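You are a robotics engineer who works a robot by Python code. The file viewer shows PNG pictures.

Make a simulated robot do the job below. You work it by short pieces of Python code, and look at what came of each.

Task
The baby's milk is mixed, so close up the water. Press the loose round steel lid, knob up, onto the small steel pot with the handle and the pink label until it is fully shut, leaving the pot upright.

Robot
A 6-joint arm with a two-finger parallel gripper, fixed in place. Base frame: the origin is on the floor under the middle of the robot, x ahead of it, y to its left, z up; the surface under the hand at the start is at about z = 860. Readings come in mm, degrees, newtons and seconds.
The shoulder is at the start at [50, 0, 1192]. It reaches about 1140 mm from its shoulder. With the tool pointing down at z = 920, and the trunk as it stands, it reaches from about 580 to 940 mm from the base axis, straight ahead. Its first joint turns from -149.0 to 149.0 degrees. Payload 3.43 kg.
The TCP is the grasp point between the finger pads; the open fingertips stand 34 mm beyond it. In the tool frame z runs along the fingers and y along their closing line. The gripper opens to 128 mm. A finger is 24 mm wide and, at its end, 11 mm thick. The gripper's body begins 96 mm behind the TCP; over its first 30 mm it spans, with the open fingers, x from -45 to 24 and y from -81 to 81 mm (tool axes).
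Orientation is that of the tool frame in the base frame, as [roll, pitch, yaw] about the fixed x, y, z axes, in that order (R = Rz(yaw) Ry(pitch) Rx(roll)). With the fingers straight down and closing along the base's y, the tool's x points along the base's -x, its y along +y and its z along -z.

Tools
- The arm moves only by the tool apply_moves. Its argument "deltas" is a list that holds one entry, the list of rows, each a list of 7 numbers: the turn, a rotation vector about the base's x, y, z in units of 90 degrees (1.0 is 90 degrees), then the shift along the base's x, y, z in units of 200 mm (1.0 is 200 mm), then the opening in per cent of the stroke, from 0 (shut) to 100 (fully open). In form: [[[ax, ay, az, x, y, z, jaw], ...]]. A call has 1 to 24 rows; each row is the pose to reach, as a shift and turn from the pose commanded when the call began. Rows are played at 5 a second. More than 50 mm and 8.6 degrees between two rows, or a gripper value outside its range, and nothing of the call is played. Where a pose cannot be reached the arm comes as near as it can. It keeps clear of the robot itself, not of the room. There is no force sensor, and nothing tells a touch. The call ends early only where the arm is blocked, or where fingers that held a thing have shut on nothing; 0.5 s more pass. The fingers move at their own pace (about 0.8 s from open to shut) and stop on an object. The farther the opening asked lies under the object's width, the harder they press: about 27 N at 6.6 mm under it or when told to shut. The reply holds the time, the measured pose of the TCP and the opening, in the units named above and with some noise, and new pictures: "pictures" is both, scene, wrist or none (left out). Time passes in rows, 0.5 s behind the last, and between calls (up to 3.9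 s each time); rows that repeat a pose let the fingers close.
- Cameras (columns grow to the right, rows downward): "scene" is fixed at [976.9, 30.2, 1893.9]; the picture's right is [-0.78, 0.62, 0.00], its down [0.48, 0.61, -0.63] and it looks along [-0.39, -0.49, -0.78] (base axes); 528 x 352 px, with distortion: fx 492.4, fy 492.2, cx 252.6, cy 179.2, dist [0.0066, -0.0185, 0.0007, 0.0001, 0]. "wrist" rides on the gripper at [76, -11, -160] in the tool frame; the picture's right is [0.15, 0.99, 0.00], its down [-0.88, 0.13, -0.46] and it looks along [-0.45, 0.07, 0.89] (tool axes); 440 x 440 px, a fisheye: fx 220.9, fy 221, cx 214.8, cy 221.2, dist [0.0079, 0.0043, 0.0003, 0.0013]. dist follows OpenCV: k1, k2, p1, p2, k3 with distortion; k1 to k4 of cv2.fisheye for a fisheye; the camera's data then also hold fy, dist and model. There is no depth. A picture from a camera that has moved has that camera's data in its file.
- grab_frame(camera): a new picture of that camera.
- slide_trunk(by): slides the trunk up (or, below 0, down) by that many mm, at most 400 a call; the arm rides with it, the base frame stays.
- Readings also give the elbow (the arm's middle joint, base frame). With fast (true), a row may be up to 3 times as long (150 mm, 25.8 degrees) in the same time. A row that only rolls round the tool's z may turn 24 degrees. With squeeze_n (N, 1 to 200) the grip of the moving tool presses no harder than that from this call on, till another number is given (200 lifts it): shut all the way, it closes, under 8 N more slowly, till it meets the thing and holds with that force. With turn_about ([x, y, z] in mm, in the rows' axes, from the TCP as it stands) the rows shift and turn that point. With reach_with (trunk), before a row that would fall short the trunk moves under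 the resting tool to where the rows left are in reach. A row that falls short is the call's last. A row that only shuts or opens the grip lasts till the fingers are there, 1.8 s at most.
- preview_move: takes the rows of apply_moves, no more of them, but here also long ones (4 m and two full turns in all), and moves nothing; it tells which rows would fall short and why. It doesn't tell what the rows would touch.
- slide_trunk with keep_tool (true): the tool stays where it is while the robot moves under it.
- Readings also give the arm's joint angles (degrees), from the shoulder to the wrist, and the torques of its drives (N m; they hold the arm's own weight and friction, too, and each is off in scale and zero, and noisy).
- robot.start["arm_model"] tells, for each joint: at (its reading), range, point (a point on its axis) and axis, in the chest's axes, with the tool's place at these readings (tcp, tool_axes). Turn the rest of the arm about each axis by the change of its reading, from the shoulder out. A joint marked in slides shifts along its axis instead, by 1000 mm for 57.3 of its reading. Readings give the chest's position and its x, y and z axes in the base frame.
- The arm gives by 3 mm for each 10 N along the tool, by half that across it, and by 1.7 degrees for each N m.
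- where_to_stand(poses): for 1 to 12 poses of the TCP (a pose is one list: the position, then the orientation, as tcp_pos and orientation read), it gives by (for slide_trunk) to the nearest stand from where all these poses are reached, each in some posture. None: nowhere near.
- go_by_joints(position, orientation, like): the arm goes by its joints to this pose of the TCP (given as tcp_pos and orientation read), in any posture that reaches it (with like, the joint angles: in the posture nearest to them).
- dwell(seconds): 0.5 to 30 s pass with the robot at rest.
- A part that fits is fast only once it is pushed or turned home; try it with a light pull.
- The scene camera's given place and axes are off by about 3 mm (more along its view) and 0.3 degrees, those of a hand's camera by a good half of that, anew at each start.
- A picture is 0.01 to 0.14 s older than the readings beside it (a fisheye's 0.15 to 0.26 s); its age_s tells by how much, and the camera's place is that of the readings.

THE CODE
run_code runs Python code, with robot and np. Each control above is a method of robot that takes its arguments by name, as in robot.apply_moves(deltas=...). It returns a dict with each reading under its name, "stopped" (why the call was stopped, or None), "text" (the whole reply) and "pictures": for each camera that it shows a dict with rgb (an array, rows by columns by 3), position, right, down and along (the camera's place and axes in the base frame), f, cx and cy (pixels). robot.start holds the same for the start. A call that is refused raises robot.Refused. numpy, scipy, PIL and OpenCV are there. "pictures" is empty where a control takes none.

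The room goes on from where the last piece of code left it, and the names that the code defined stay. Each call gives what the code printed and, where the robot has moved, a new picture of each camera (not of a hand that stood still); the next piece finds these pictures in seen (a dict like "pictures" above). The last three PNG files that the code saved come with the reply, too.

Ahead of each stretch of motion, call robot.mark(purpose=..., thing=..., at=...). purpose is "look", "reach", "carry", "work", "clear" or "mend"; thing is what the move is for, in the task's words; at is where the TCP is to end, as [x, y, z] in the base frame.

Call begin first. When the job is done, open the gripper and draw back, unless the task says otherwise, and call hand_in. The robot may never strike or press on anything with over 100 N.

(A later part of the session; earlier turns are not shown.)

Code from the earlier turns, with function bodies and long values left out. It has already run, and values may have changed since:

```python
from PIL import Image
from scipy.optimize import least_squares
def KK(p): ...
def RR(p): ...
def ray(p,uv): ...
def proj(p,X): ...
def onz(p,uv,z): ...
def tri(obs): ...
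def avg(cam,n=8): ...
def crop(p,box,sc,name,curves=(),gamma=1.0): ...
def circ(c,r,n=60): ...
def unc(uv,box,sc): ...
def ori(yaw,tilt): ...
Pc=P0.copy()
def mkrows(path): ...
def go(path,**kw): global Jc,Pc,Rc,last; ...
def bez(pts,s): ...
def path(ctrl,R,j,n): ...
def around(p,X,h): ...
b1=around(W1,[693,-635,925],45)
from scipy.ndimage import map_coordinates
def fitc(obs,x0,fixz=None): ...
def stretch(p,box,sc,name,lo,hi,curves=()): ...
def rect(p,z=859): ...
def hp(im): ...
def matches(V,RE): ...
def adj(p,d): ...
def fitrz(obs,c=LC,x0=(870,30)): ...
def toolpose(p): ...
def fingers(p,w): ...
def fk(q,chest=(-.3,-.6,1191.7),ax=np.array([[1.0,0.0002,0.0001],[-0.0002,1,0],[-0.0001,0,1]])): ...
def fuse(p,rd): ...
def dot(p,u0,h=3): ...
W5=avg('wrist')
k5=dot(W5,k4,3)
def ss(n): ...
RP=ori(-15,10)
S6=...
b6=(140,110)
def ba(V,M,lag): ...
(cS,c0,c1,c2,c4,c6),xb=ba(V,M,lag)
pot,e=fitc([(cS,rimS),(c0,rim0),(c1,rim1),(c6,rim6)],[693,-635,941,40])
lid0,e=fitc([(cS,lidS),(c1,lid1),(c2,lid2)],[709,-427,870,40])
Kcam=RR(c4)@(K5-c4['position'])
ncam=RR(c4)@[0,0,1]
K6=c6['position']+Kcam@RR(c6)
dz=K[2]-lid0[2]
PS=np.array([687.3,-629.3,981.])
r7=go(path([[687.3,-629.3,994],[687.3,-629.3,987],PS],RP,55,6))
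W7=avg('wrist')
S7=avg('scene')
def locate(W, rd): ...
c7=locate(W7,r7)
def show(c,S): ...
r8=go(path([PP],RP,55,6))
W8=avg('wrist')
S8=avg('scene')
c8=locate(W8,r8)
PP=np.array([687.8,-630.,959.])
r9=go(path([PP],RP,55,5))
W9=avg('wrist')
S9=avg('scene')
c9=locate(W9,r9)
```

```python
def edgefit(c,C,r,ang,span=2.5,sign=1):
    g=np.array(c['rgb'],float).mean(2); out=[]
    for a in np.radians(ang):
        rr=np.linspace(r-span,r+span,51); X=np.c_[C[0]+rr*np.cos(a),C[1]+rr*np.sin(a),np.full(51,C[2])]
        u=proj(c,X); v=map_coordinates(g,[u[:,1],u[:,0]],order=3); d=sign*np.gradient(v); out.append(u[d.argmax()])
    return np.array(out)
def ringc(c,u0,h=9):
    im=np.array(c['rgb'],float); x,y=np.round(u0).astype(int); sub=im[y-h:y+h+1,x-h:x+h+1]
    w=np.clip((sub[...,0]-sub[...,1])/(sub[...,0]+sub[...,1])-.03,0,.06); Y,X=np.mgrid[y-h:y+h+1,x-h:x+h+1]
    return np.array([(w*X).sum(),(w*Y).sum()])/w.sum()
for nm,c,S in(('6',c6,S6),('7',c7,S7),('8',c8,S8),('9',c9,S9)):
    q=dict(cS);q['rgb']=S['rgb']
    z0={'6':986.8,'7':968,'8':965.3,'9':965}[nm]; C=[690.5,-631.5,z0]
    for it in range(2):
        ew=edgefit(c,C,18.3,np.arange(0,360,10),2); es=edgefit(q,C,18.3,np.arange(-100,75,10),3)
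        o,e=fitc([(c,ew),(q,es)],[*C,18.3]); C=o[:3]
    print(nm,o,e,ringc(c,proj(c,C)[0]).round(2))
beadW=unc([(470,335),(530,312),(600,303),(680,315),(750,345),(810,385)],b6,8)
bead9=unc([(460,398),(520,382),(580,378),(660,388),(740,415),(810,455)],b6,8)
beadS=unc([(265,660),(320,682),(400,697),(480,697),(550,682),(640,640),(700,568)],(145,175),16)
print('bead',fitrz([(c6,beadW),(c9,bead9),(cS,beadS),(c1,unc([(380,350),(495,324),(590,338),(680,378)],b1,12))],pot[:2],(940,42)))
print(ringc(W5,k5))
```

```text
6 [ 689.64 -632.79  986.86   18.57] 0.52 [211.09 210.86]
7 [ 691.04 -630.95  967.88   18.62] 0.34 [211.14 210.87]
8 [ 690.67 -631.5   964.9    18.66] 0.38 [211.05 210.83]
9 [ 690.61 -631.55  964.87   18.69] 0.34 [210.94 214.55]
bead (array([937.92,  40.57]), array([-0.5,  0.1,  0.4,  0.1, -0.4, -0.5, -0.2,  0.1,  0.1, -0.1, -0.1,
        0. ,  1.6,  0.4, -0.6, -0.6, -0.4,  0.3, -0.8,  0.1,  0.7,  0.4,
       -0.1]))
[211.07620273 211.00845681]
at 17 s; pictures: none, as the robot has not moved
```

```python
robot.mark(purpose='work',thing='round steel lid',at=[687.0,-629.6,978])
r10=go(path([[687.0,-629.6,971.5]],RP,55,3))
r11=go(path([[687.0,-629.6,978.5]],RP,55,5),squeeze_n=12); print(fk(r11['joint angles'],r11['chest position'],np.array(r11['chest axes'])))
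W11=avg('wrist');S11=avg('scene'); c11=locate(W11,r11); show(c11,S11)
def knob(c,S,z0,angS=np.arange(-100,75,10)):
    q=dict(cS);q['rgb']=S['rgb']; C=[690.5,-631.5,z0]
    for it in range(3):
        ew=edgefit(c,C,18.5,np.arange(0,360,10),2); es=edgefit(q,C,18.5,angS,3)
        o,e=fitc([(c,ew),(q,es)],[*C,18.3]); C=o[:3]
    return o,e
print(knob(c11,S11,970))
Image.fromarray(np.hstack([crop(S,(148,175,205,245),11,None,gamma=.6) for S in (S8,S11)])).save('c.png')
```

```text
cmd [ 687.  -629.6  971.5]
time: 18.0
tcp_pos: [687.0, -629.3, 972.5]
orientation: [-179.8, 10.1, 165.2]
gripper_width: 82.6
joint angles: [46.0, 91.5, 0.0, 19.4, 5.1, -82.7, -31.5]
joint torques: [-0.11, 22.44, -0.68, 1.04, 0.06, -0.01, -0.14]
elbow: [576.1, -545.5, 1207.8]
joints allow a turn about the tool's z of: [200.0, -140.0]
trunk travel left (down, up): [-667.0, 43.0]
chest position: [0.5, 0.3, 1191.7]
chest axes: [[1.0, 0.0001, 0.0002], [-0.0001, 1.0, -0.0001], [-0.0002, 0.0001, 1.0]]
cmd [ 687.  -629.6  978.5]
time: 19.6
tcp_pos: [687.4, -628.5, 977.7]
orientation: [-179.8, 10.1, 165.2]
gripper_width: 83.0
joint angles: [46.0, 91.9, 0.0, 19.5, 5.0, -83.2, -31.4]
joint torques: [0.13, 24.33, -0.68, 0.49, 0.04, 0.05, -0.11]
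elbow: [578.0, -546.3, 1217.5]
joints allow a turn about the tool's z of: [200.0, -140.0]
trunk travel left (down, up): [-667.0, 43.0]
chest position: [0.7, 0.1, 1192.0]
chest axes: [[1.0, 0.0, 0.0001], [0.0, 1.0, 0.0], [-0.0001, 0.0, 1.0]]
(array([ 689.3, -630.4,  978.5]), array([-179.75,   10.02,  165.21]))
255 [-0.18  0.48 -0.05 -0.01 -0.02  0.03] knob if not slipped [ 691.   -632.05  965.41] [0.006 0.003 1.   ]
(array([ 690.68, -631.99,  971.22,   18.65]), np.float64(0.27))
at 20 s; pictures: scene, wrist, a.png, b.png, c.png
```

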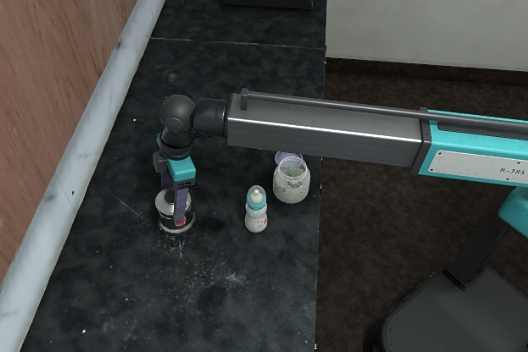

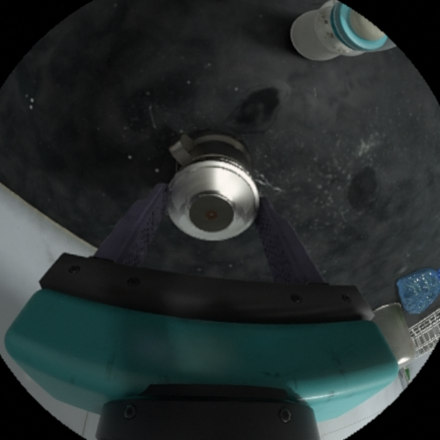

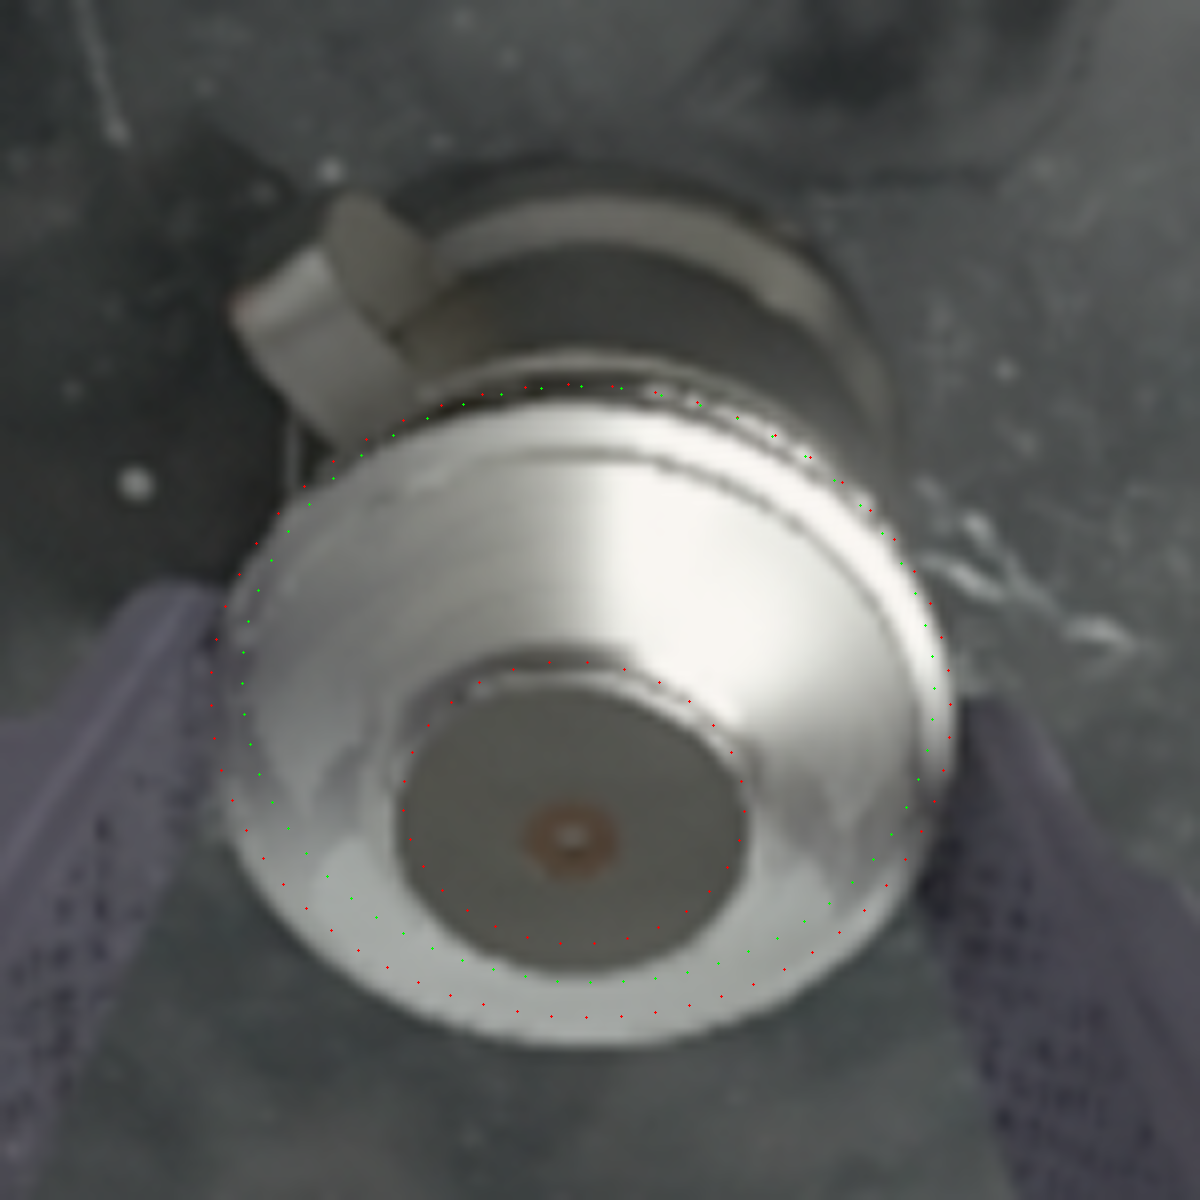

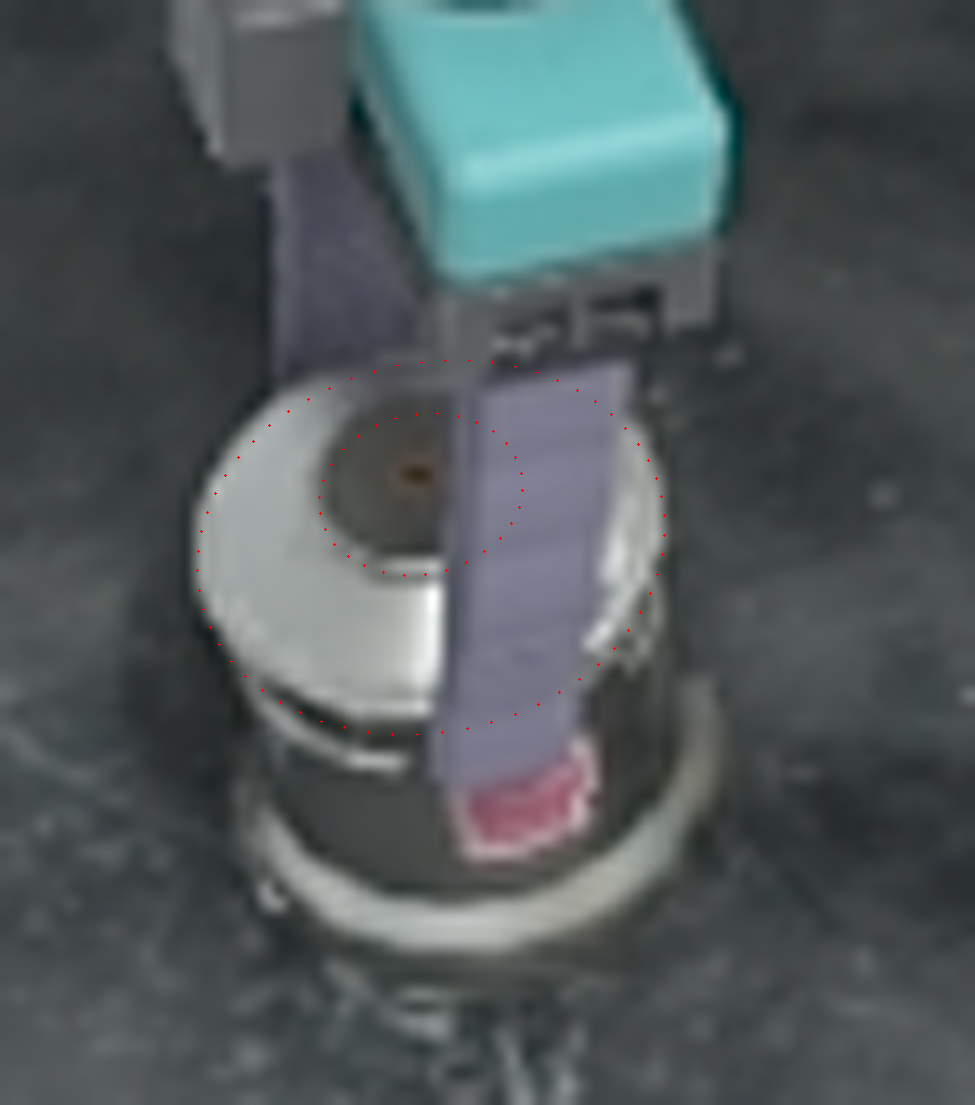

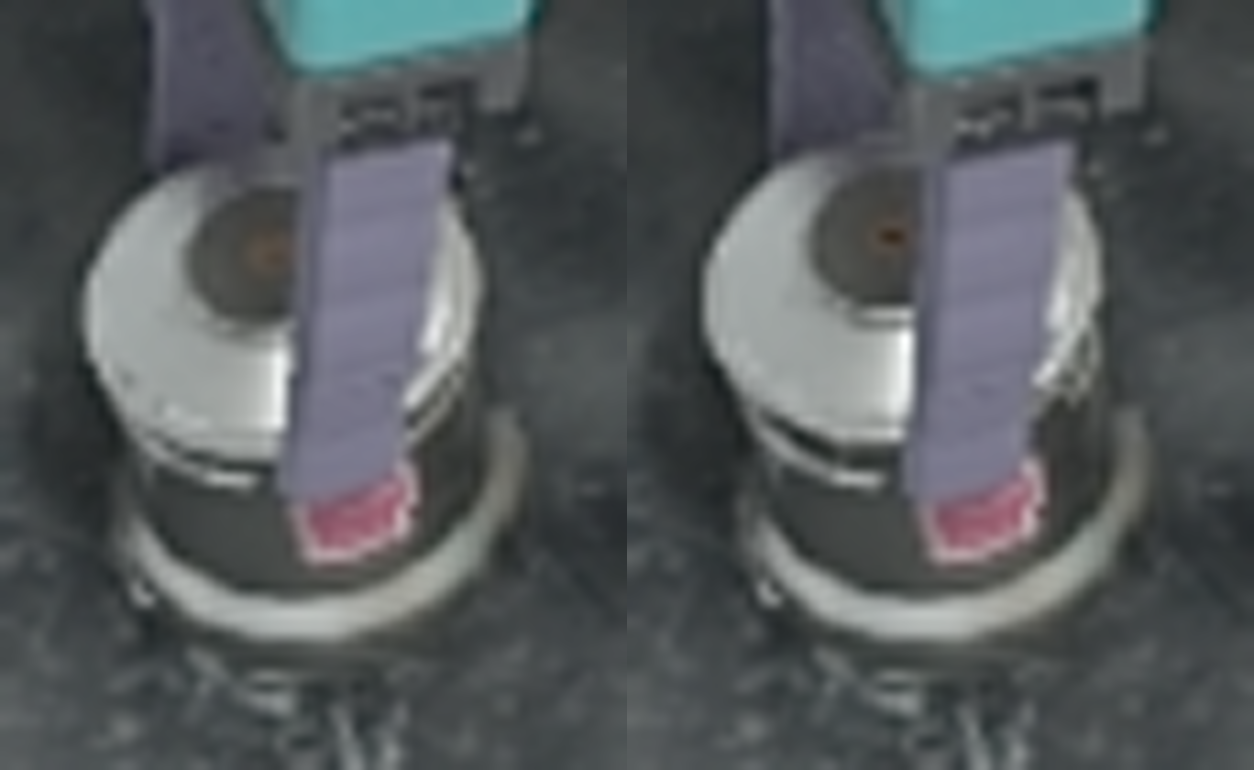

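```python
robot.mark(purpose='mend',thing='round steel lid',at=[686.9,-629.2,972])
up=[(np.array([686.9,-629.3,978.5+14*t]),RP,55) for t in ss(3)]
dn=[(np.array([686.9,-629.2,992.5-22*t]),RP,55) for t in ss(7)]
r12=go(up+dn,squeeze_n=200)
W12=avg('wrist');S12=avg('scene'); c12=locate(W12,r12); show(c12,S12); print(knob(c12,S12,965))
```

```text
cmd [ 686.9 -629.2  970.5]
time: 22.2
tcp_pos: [688.0, -629.6, 972.6]
orientation: [-179.7, 10.2, 165.2]
gripper_width: 82.6
joint angles: [46.0, 91.5, 0.0, 19.4, 5.1, -82.6, -31.5]
joint torques: [0.36, 18.72, -1.32, -1.46, 0.07, -0.12, -0.26]
elbow: [573.7, -547.6, 1209.9]
joints allow a turn about the tool's z of: [200.0, -140.0]
trunk travel left (down, up): [-667.0, 43.0]
chest position: [0.3, 0.6, 1192.2]
chest axes: [[1.0, 0.0, 0.0005], [0.0, 1.0, -0.0003], [-0.0005, 0.0003, 1.0]]
239 [-0.08  0.04 -1.11 -0.02  0.02  0.02] knob if not slipped [ 690.13 -631.07  960.49] [0.003 0.005 1.   ]
(array([ 689.95, -631.12,  966.18,   18.69]), np.float64(0.46))
at 23 s; pictures: scene, wrist, a.png, b.png
```

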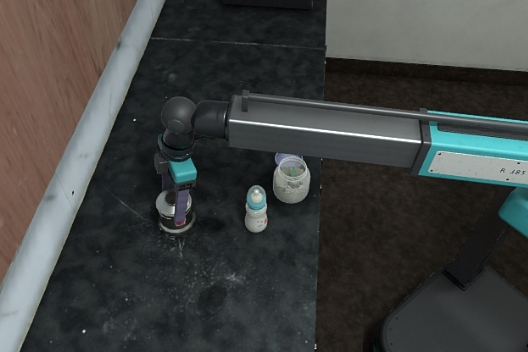

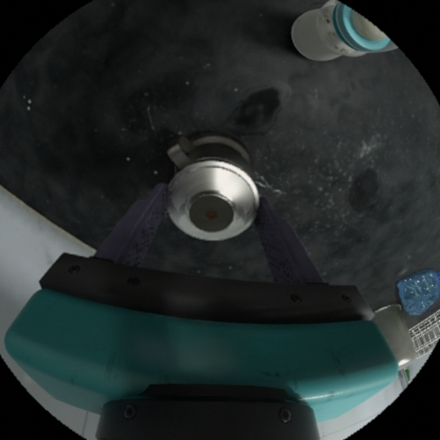

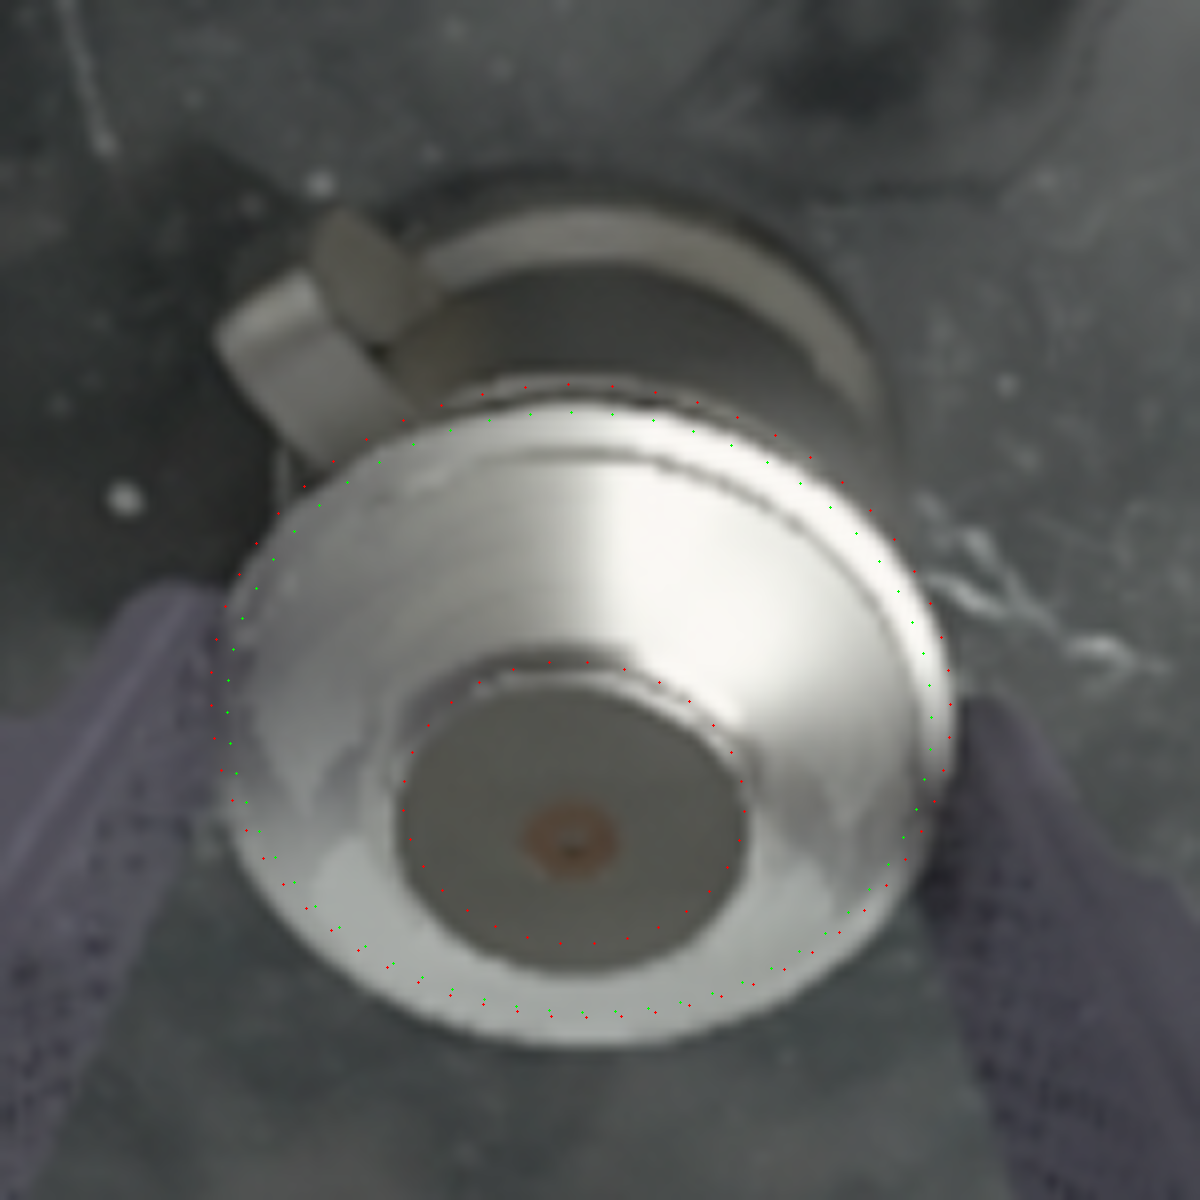

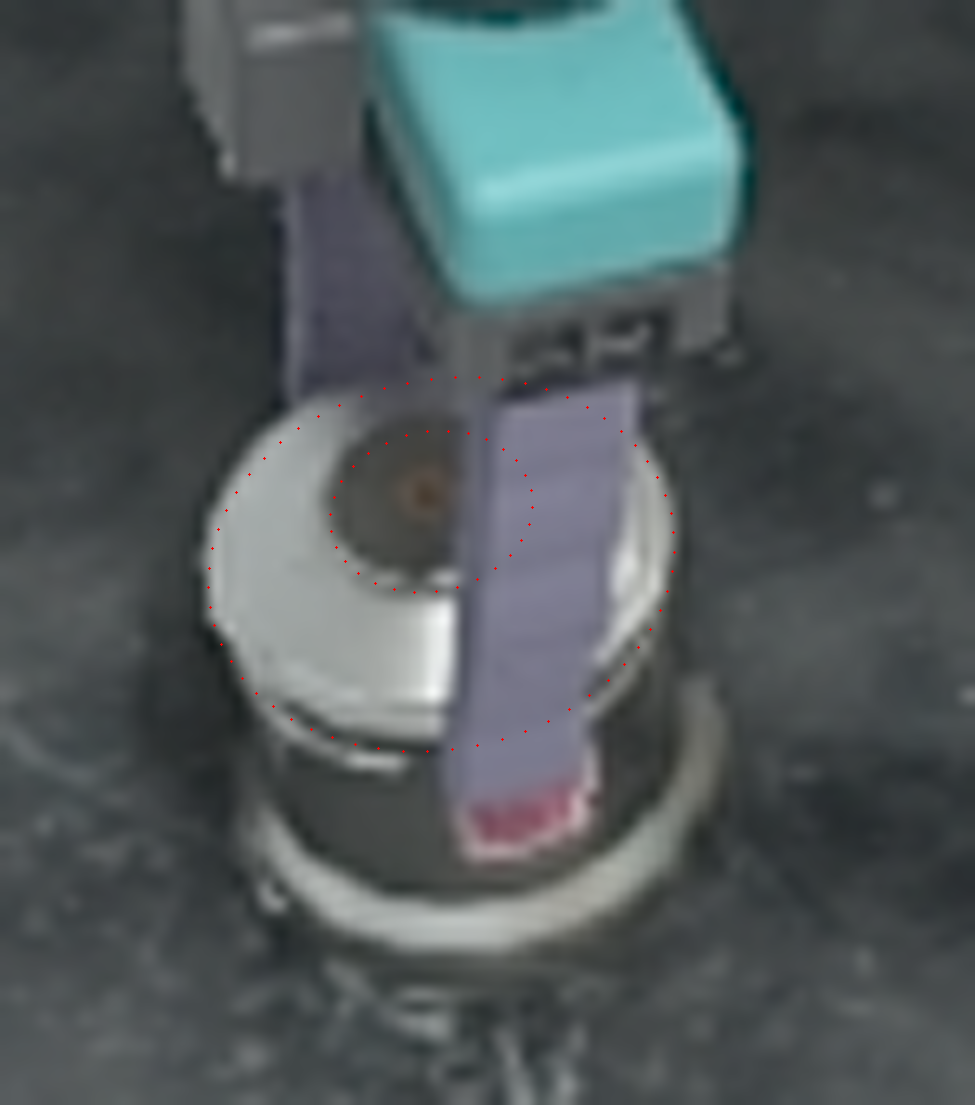

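```python
PK=np.array([695.0,-632.0,1011.])
robot.mark(purpose='reach',thing='knob of the round steel lid',at=PK.tolist())
p0=Pc.copy()
rows=[(p0,RP,76)]
for t,j in zip(ss(7),[76,76,76,76,40,0,0]): rows.append((bez([p0,p0+[0,0,30],PK],t),RP,j))
print(np.array([[*r[0],r[2]] for r in rows]).round(1))
r13=go(rows)
W13=avg('wrist');S13=avg('scene'); c13=locate(W13,r13)
def show2(c,S,Kn):
    cv=[(circ(np.array(Kn)-[0,0,dz],lid0[3]),(255,0,0)),(circ(Kn,18.5,30),(255,0,0))]
    crop(c,(140,110,290,260),8,'a.png',cv,gamma=.6); q=dict(cS);q['rgb']=S['rgb']; crop(q,(140,160,215,245),13,'b.png',cv,gamma=.6)
show2(c13,S13,[690.6,-631.5,964.9])
```

```text
[[ 686.9 -629.2  970.5   76. ]
 [ 686.9 -629.2  971.9   76. ]
 [ 687.1 -629.3  978.8   76. ]
 [ 688.  -629.6  989.9   76. ]
 [ 690.1 -630.3 1000.6   76. ]
 [ 692.8 -631.2 1007.6   40. ]
 [ 694.6 -631.9 1010.5    0. ]
 [ 695.  -632.  1011.     0. ]]
cmd [ 695. -632. 1011.]
time: 25.2
tcp_pos: [694.7, -631.4, 1010.2]
orientation: [-179.9, 9.7, 165.2]
gripper_width: 0.1
joint angles: [45.7, 93.9, 0.0, 20.0, 4.9, -85.5, -30.9]
joint torques: [-0.23, 24.24, -0.89, 1.28, 0.07, 0.1, -0.13]
elbow: [588.8, -548.9, 1244.6]
joints allow a turn about the tool's z of: [200.0, -140.0]
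trunk travel left (down, up): [-667.0, 43.0]
chest position: [0.7, 0.2, 1192.0]
chest axes: [[1.0, 0.0, 0.0001], [0.0, 1.0, 0.0], [-0.0001, 0.0, 1.0]]
280 [-0.61  0.39 -0.35  0.01  0.02  0.  ] knob if not slipped [ 698.59 -633.91  996.55] [ 0.01 -0.    1.  ]
at 26 s; pictures: scene, wrist, a.png, b.png
```

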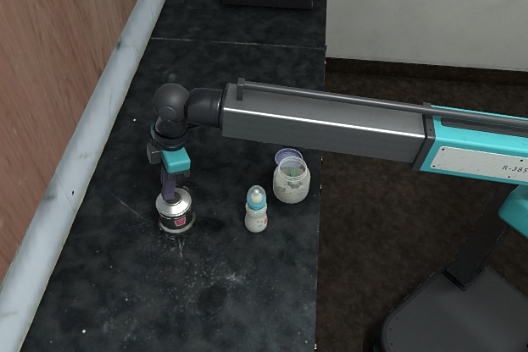

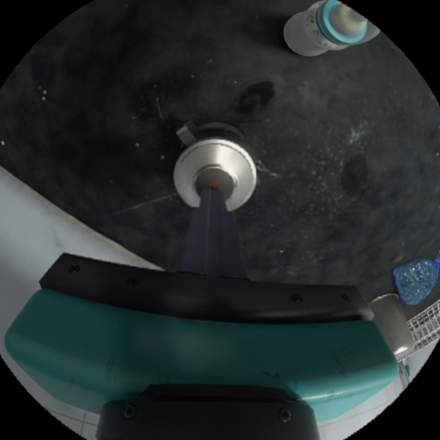

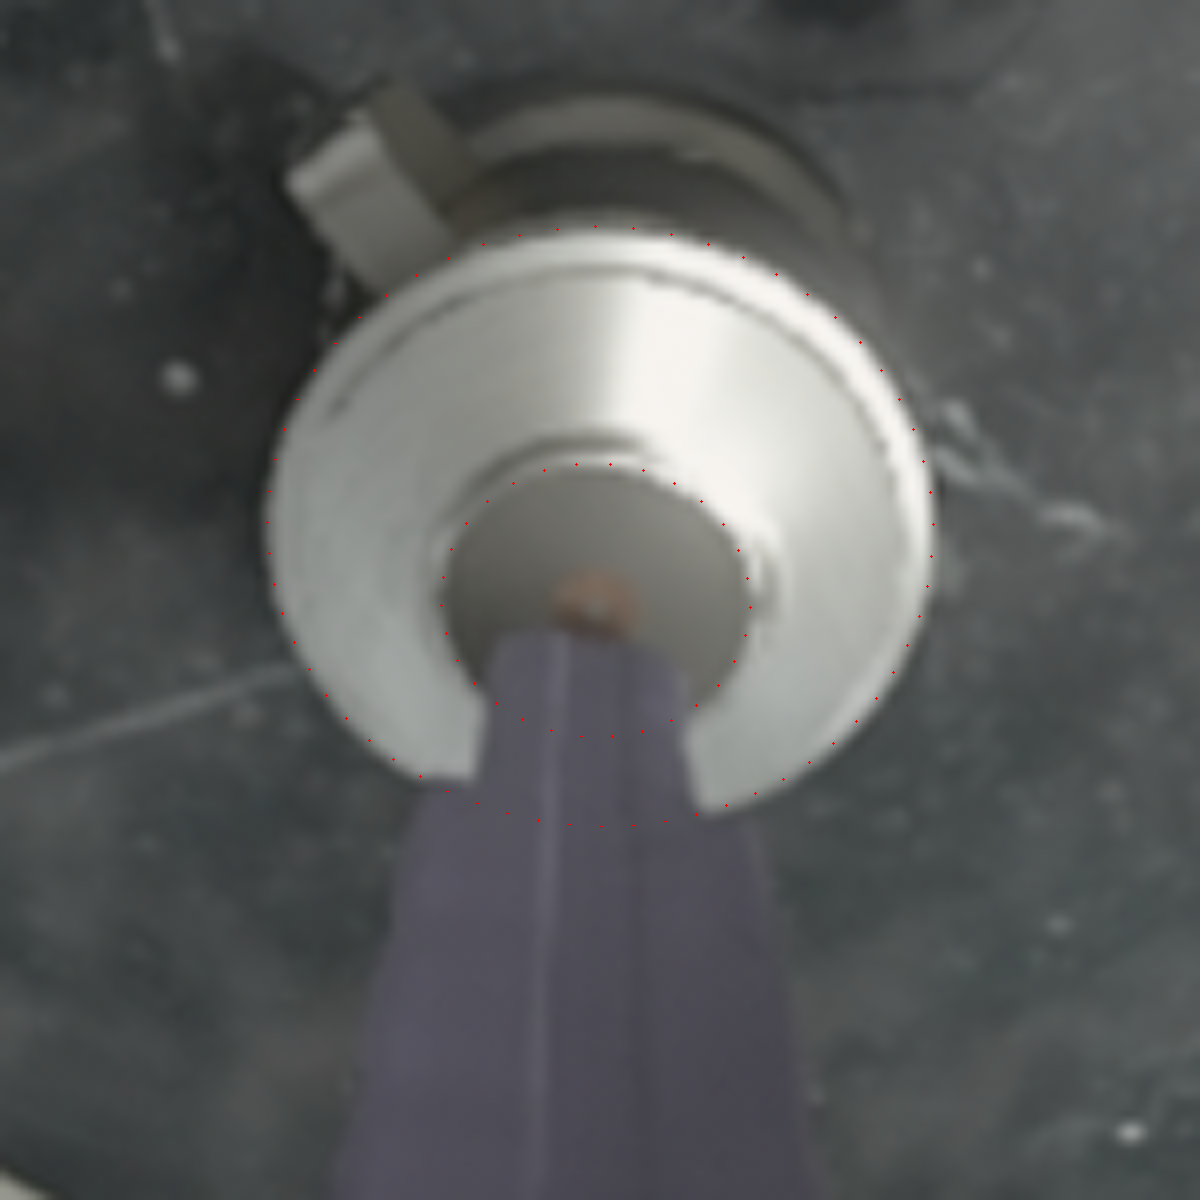

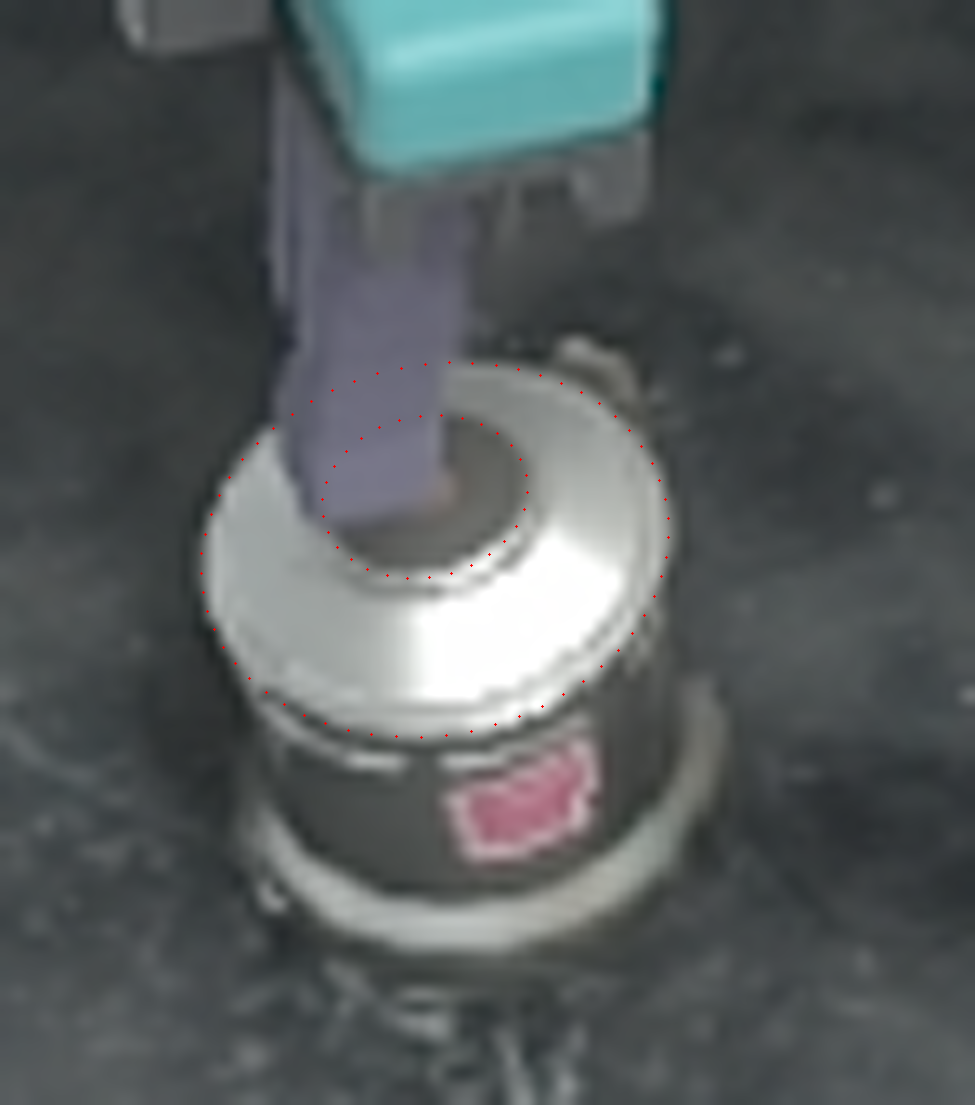

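```python
def lidfit(c,S,z0):
    q=dict(cS);q['rgb']=S['rgb']; C=[690.5,-631.5,z0]
    for it in range(3):
        ew=edgefit(c,C,42.5,np.arange(30,300,8),2,-1); es=edgefit(q,C,42.5,np.arange(-55,190,8),3,-1)
        o,e=fitc([(c,ew),(q,es)],[*C,42.5]); C=o[:3]
    C=[690.5,-631.5,z0+15]
    for it in range(3):
        ew=edgefit(c,C,18.5,np.arange(80,250,8),2); es=edgefit(q,C,18.5,np.arange(80,200,8),3)
        o2,e2=fitc([(c,ew),(q,es)],[*C,18.5]); C=o2[:3]
    return o,e,o2,e2
print(lidfit(c13,S13,950))
robot.mark(purpose='work',thing='round steel lid',at=[695,-632,998])
r14=go(path([[695.,-632.,1000],[696.2,-633.0,980]],RP,0,9))
W14=avg('wrist');S14=avg('scene'); c14=locate(W14,r14); show2(c14,S14,[690.6,-631.5,964.9]); print(lidfit(c14,S14,949))
```

```text
(array([ 690.74, -631.21,  950.39,   42.33]), np.float64(0.56), array([ 690.05, -631.23,  966.81,   18.43]), np.float64(0.25))
cmd [ 696.2 -633.   980. ]
time: 27.9
tcp_pos: [695.5, -632.9, 1000.7]
orientation: [-179.6, 10.4, 165.3]
gripper_width: 0.1
joint angles: [45.8, 93.1, 0.0, 20.0, 5.0, -84.2, -31.1]
joint torques: [-0.1, -10.02, -0.04, -2.69, -0.73, -1.28, -0.13]
elbow: [586.2, -550.8, 1234.5]
joints allow a turn about the tool's z of: [200.0, -140.0]
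trunk travel left (down, up): [-667.0, 43.0]
chest position: [-2.5, 2.4, 1192.6]
chest axes: [[1.0, 0.0, 0.0026], [0.0, 1.0, -0.0022], [-0.0026, 0.0022, 1.0]]
256 [ 0.62  0.69 -1.86 -0.02  0.   -0.  ] knob if not slipped [ 698.79 -634.46  987.72] [0.003 0.005 1.   ]
(array([ 690.55, -631.39,  949.4 ,   42.32]), np.float64(0.45), array([ 690.3 , -631.51,  965.41,   18.63]), np.float64(0.21))
at 29 s; pictures: scene, wrist, a.png, b.png
```

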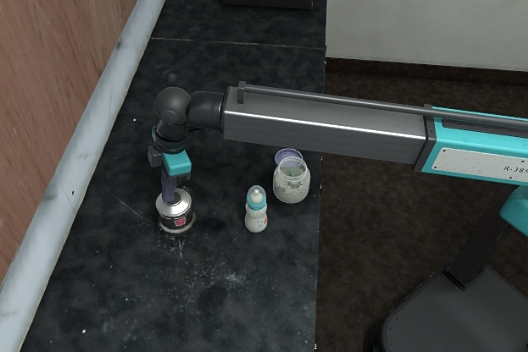

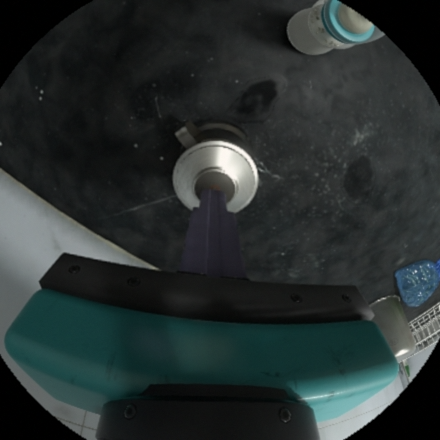

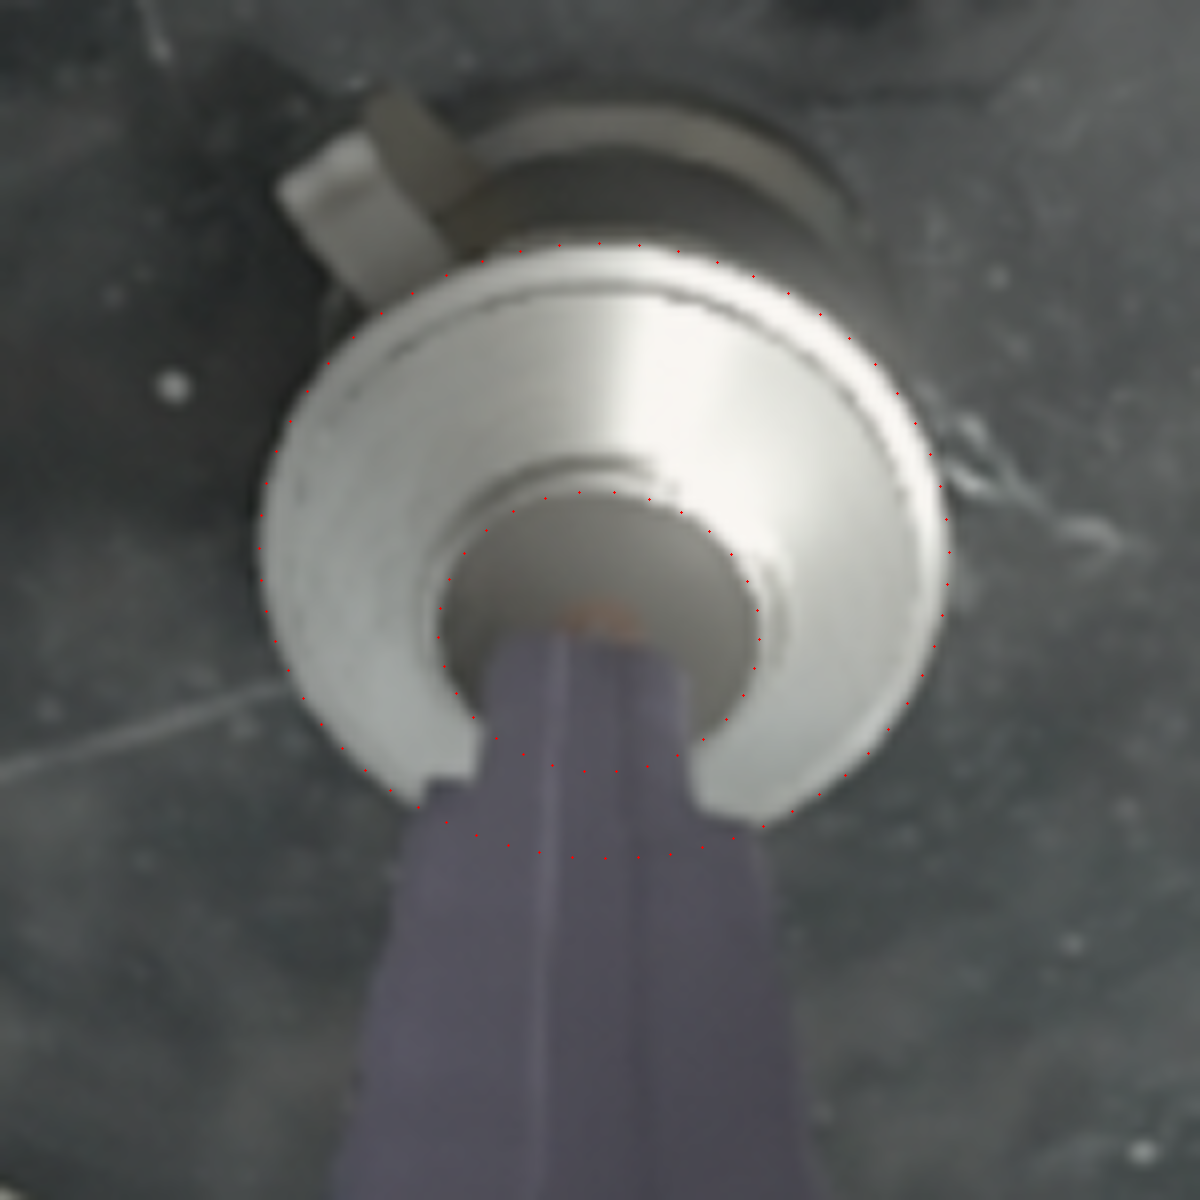

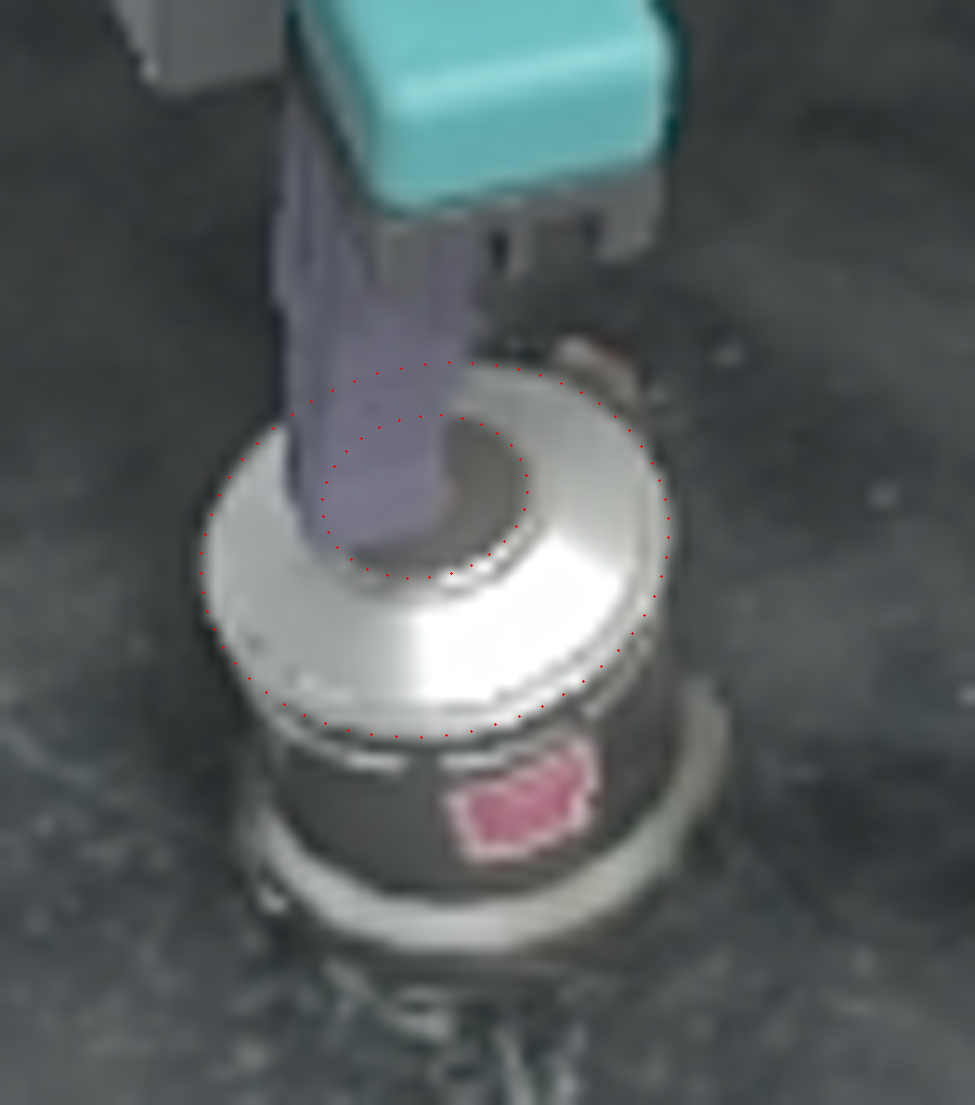

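```python
robot.mark(purpose='work',thing='round steel lid',at=[695,-632,1000])
r15=go(path([[696.4,-633.2,976]],RP,0,3))
W15=avg('wrist');S15=avg('scene'); c15=locate(W15,r15); print(lidfit(c15,S15,949))
robot.mark(purpose='clear',thing='round steel lid',at=[695,-632,1011])
pth=path([[695.,-632.,1000],[695,-632,1011]],RP,0,7)
pth=[(p,R,76 if i>=5 else 0) for i,(p,R,j) in enumerate(pth)]
print([ (round(p[2],1),j) for p,R,j in pth])
r16=go(pth)
W16=avg('wrist');S16=avg('scene'); c16=locate(W16,r16); show2(c16,S16,[690.6,-631.5,964.9]); print(lidfit(c16,S16,949),knob(c16,S16,965))
Image.fromarray(np.vstack([np.hstack([crop(S,(150,182,200,230),9,None,gamma=.7) for S in row]) for row in ((S8,S9,S12),(S13,S15,S16))])).save('c.png')
```

```text
cmd [ 696.4 -633.2  976. ]
time: 29.3
tcp_pos: [695.5, -632.9, 1000.7]
orientation: [-179.7, 10.5, 165.2]
gripper_width: 0.1
joint angles: [45.7, 93.1, 0.0, 20.1, 5.0, -84.2, -31.1]
joint torques: [0.94, -16.66, -1.22, -2.76, -0.83, -1.35, -0.02]
elbow: [584.2, -552.6, 1235.7]
joints allow a turn about the tool's z of: [200.0, -140.0]
trunk travel left (down, up): [-667.0, 43.0]
chest position: [-3.0, 2.7, 1192.6]
chest axes: [[1.0, 0.0, 0.003], [0.0, 1.0, -0.0026], [-0.003, 0.0026, 1.0]]
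255 [ 0.76 -0.43 -2.5   0.02  0.07  0.02] knob if not slipped [ 698.73 -634.46  987.68] [0.001 0.007 1.   ]
(array([ 690.56, -631.38,  949.4 ,   42.3 ]), np.float64(0.45), array([ 690.23, -631.5 ,  965.26,   18.55]), np.float64(0.23))
[(np.float64(977.1), 0), (np.float64(982.7), 0), (np.float64(991.9), 0), (np.float64(1001.1), 0), (np.float64(1007.5), 0), (np.float64(1010.5), 76), (np.float64(1011.0), 76)]
cmd [ 695. -632. 1011.]
time: 31.6
tcp_pos: [695.0, -633.0, 1012.3]
orientation: [-179.9, 9.8, 165.2]
gripper_width: 97.3
joint angles: [45.8, 94.1, 0.0, 20.0, 4.9, -85.6, -31.0]
joint torques: [-0.13, 24.62, -1.07, 1.27, 0.19, 0.15, -0.17]
elbow: [585.6, -550.7, 1246.3]
joints allow a turn about the tool's z of: [200.0, -140.0]
trunk travel left (down, up): [-667.0, 43.0]
chest position: [0.4, -0.8, 1192.9]
chest axes: [[1.0, 0.0, 0.0001], [0.0, 1.0, 0.0], [-0.0001, 0.0, 1.0]]
299 [ 0.18 -0.12  0.62 -0.05 -0.03 -0.01] knob if not slipped [ 698.13 -634.15  998.3 ] [ 0.011 -0.001  1.   ]
(array([ 690.59, -631.3 ,  949.6 ,   42.23]), np.float64(0.61), array([ 690.55, -631.32,  964.34,   18.44]), np.float64(1.13)) (array([ 690.45, -631.46,  965.42,   18.55]), np.float64(0.29))
at 32 s; pictures: scene, wrist, a.png, b.png, c.png
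```

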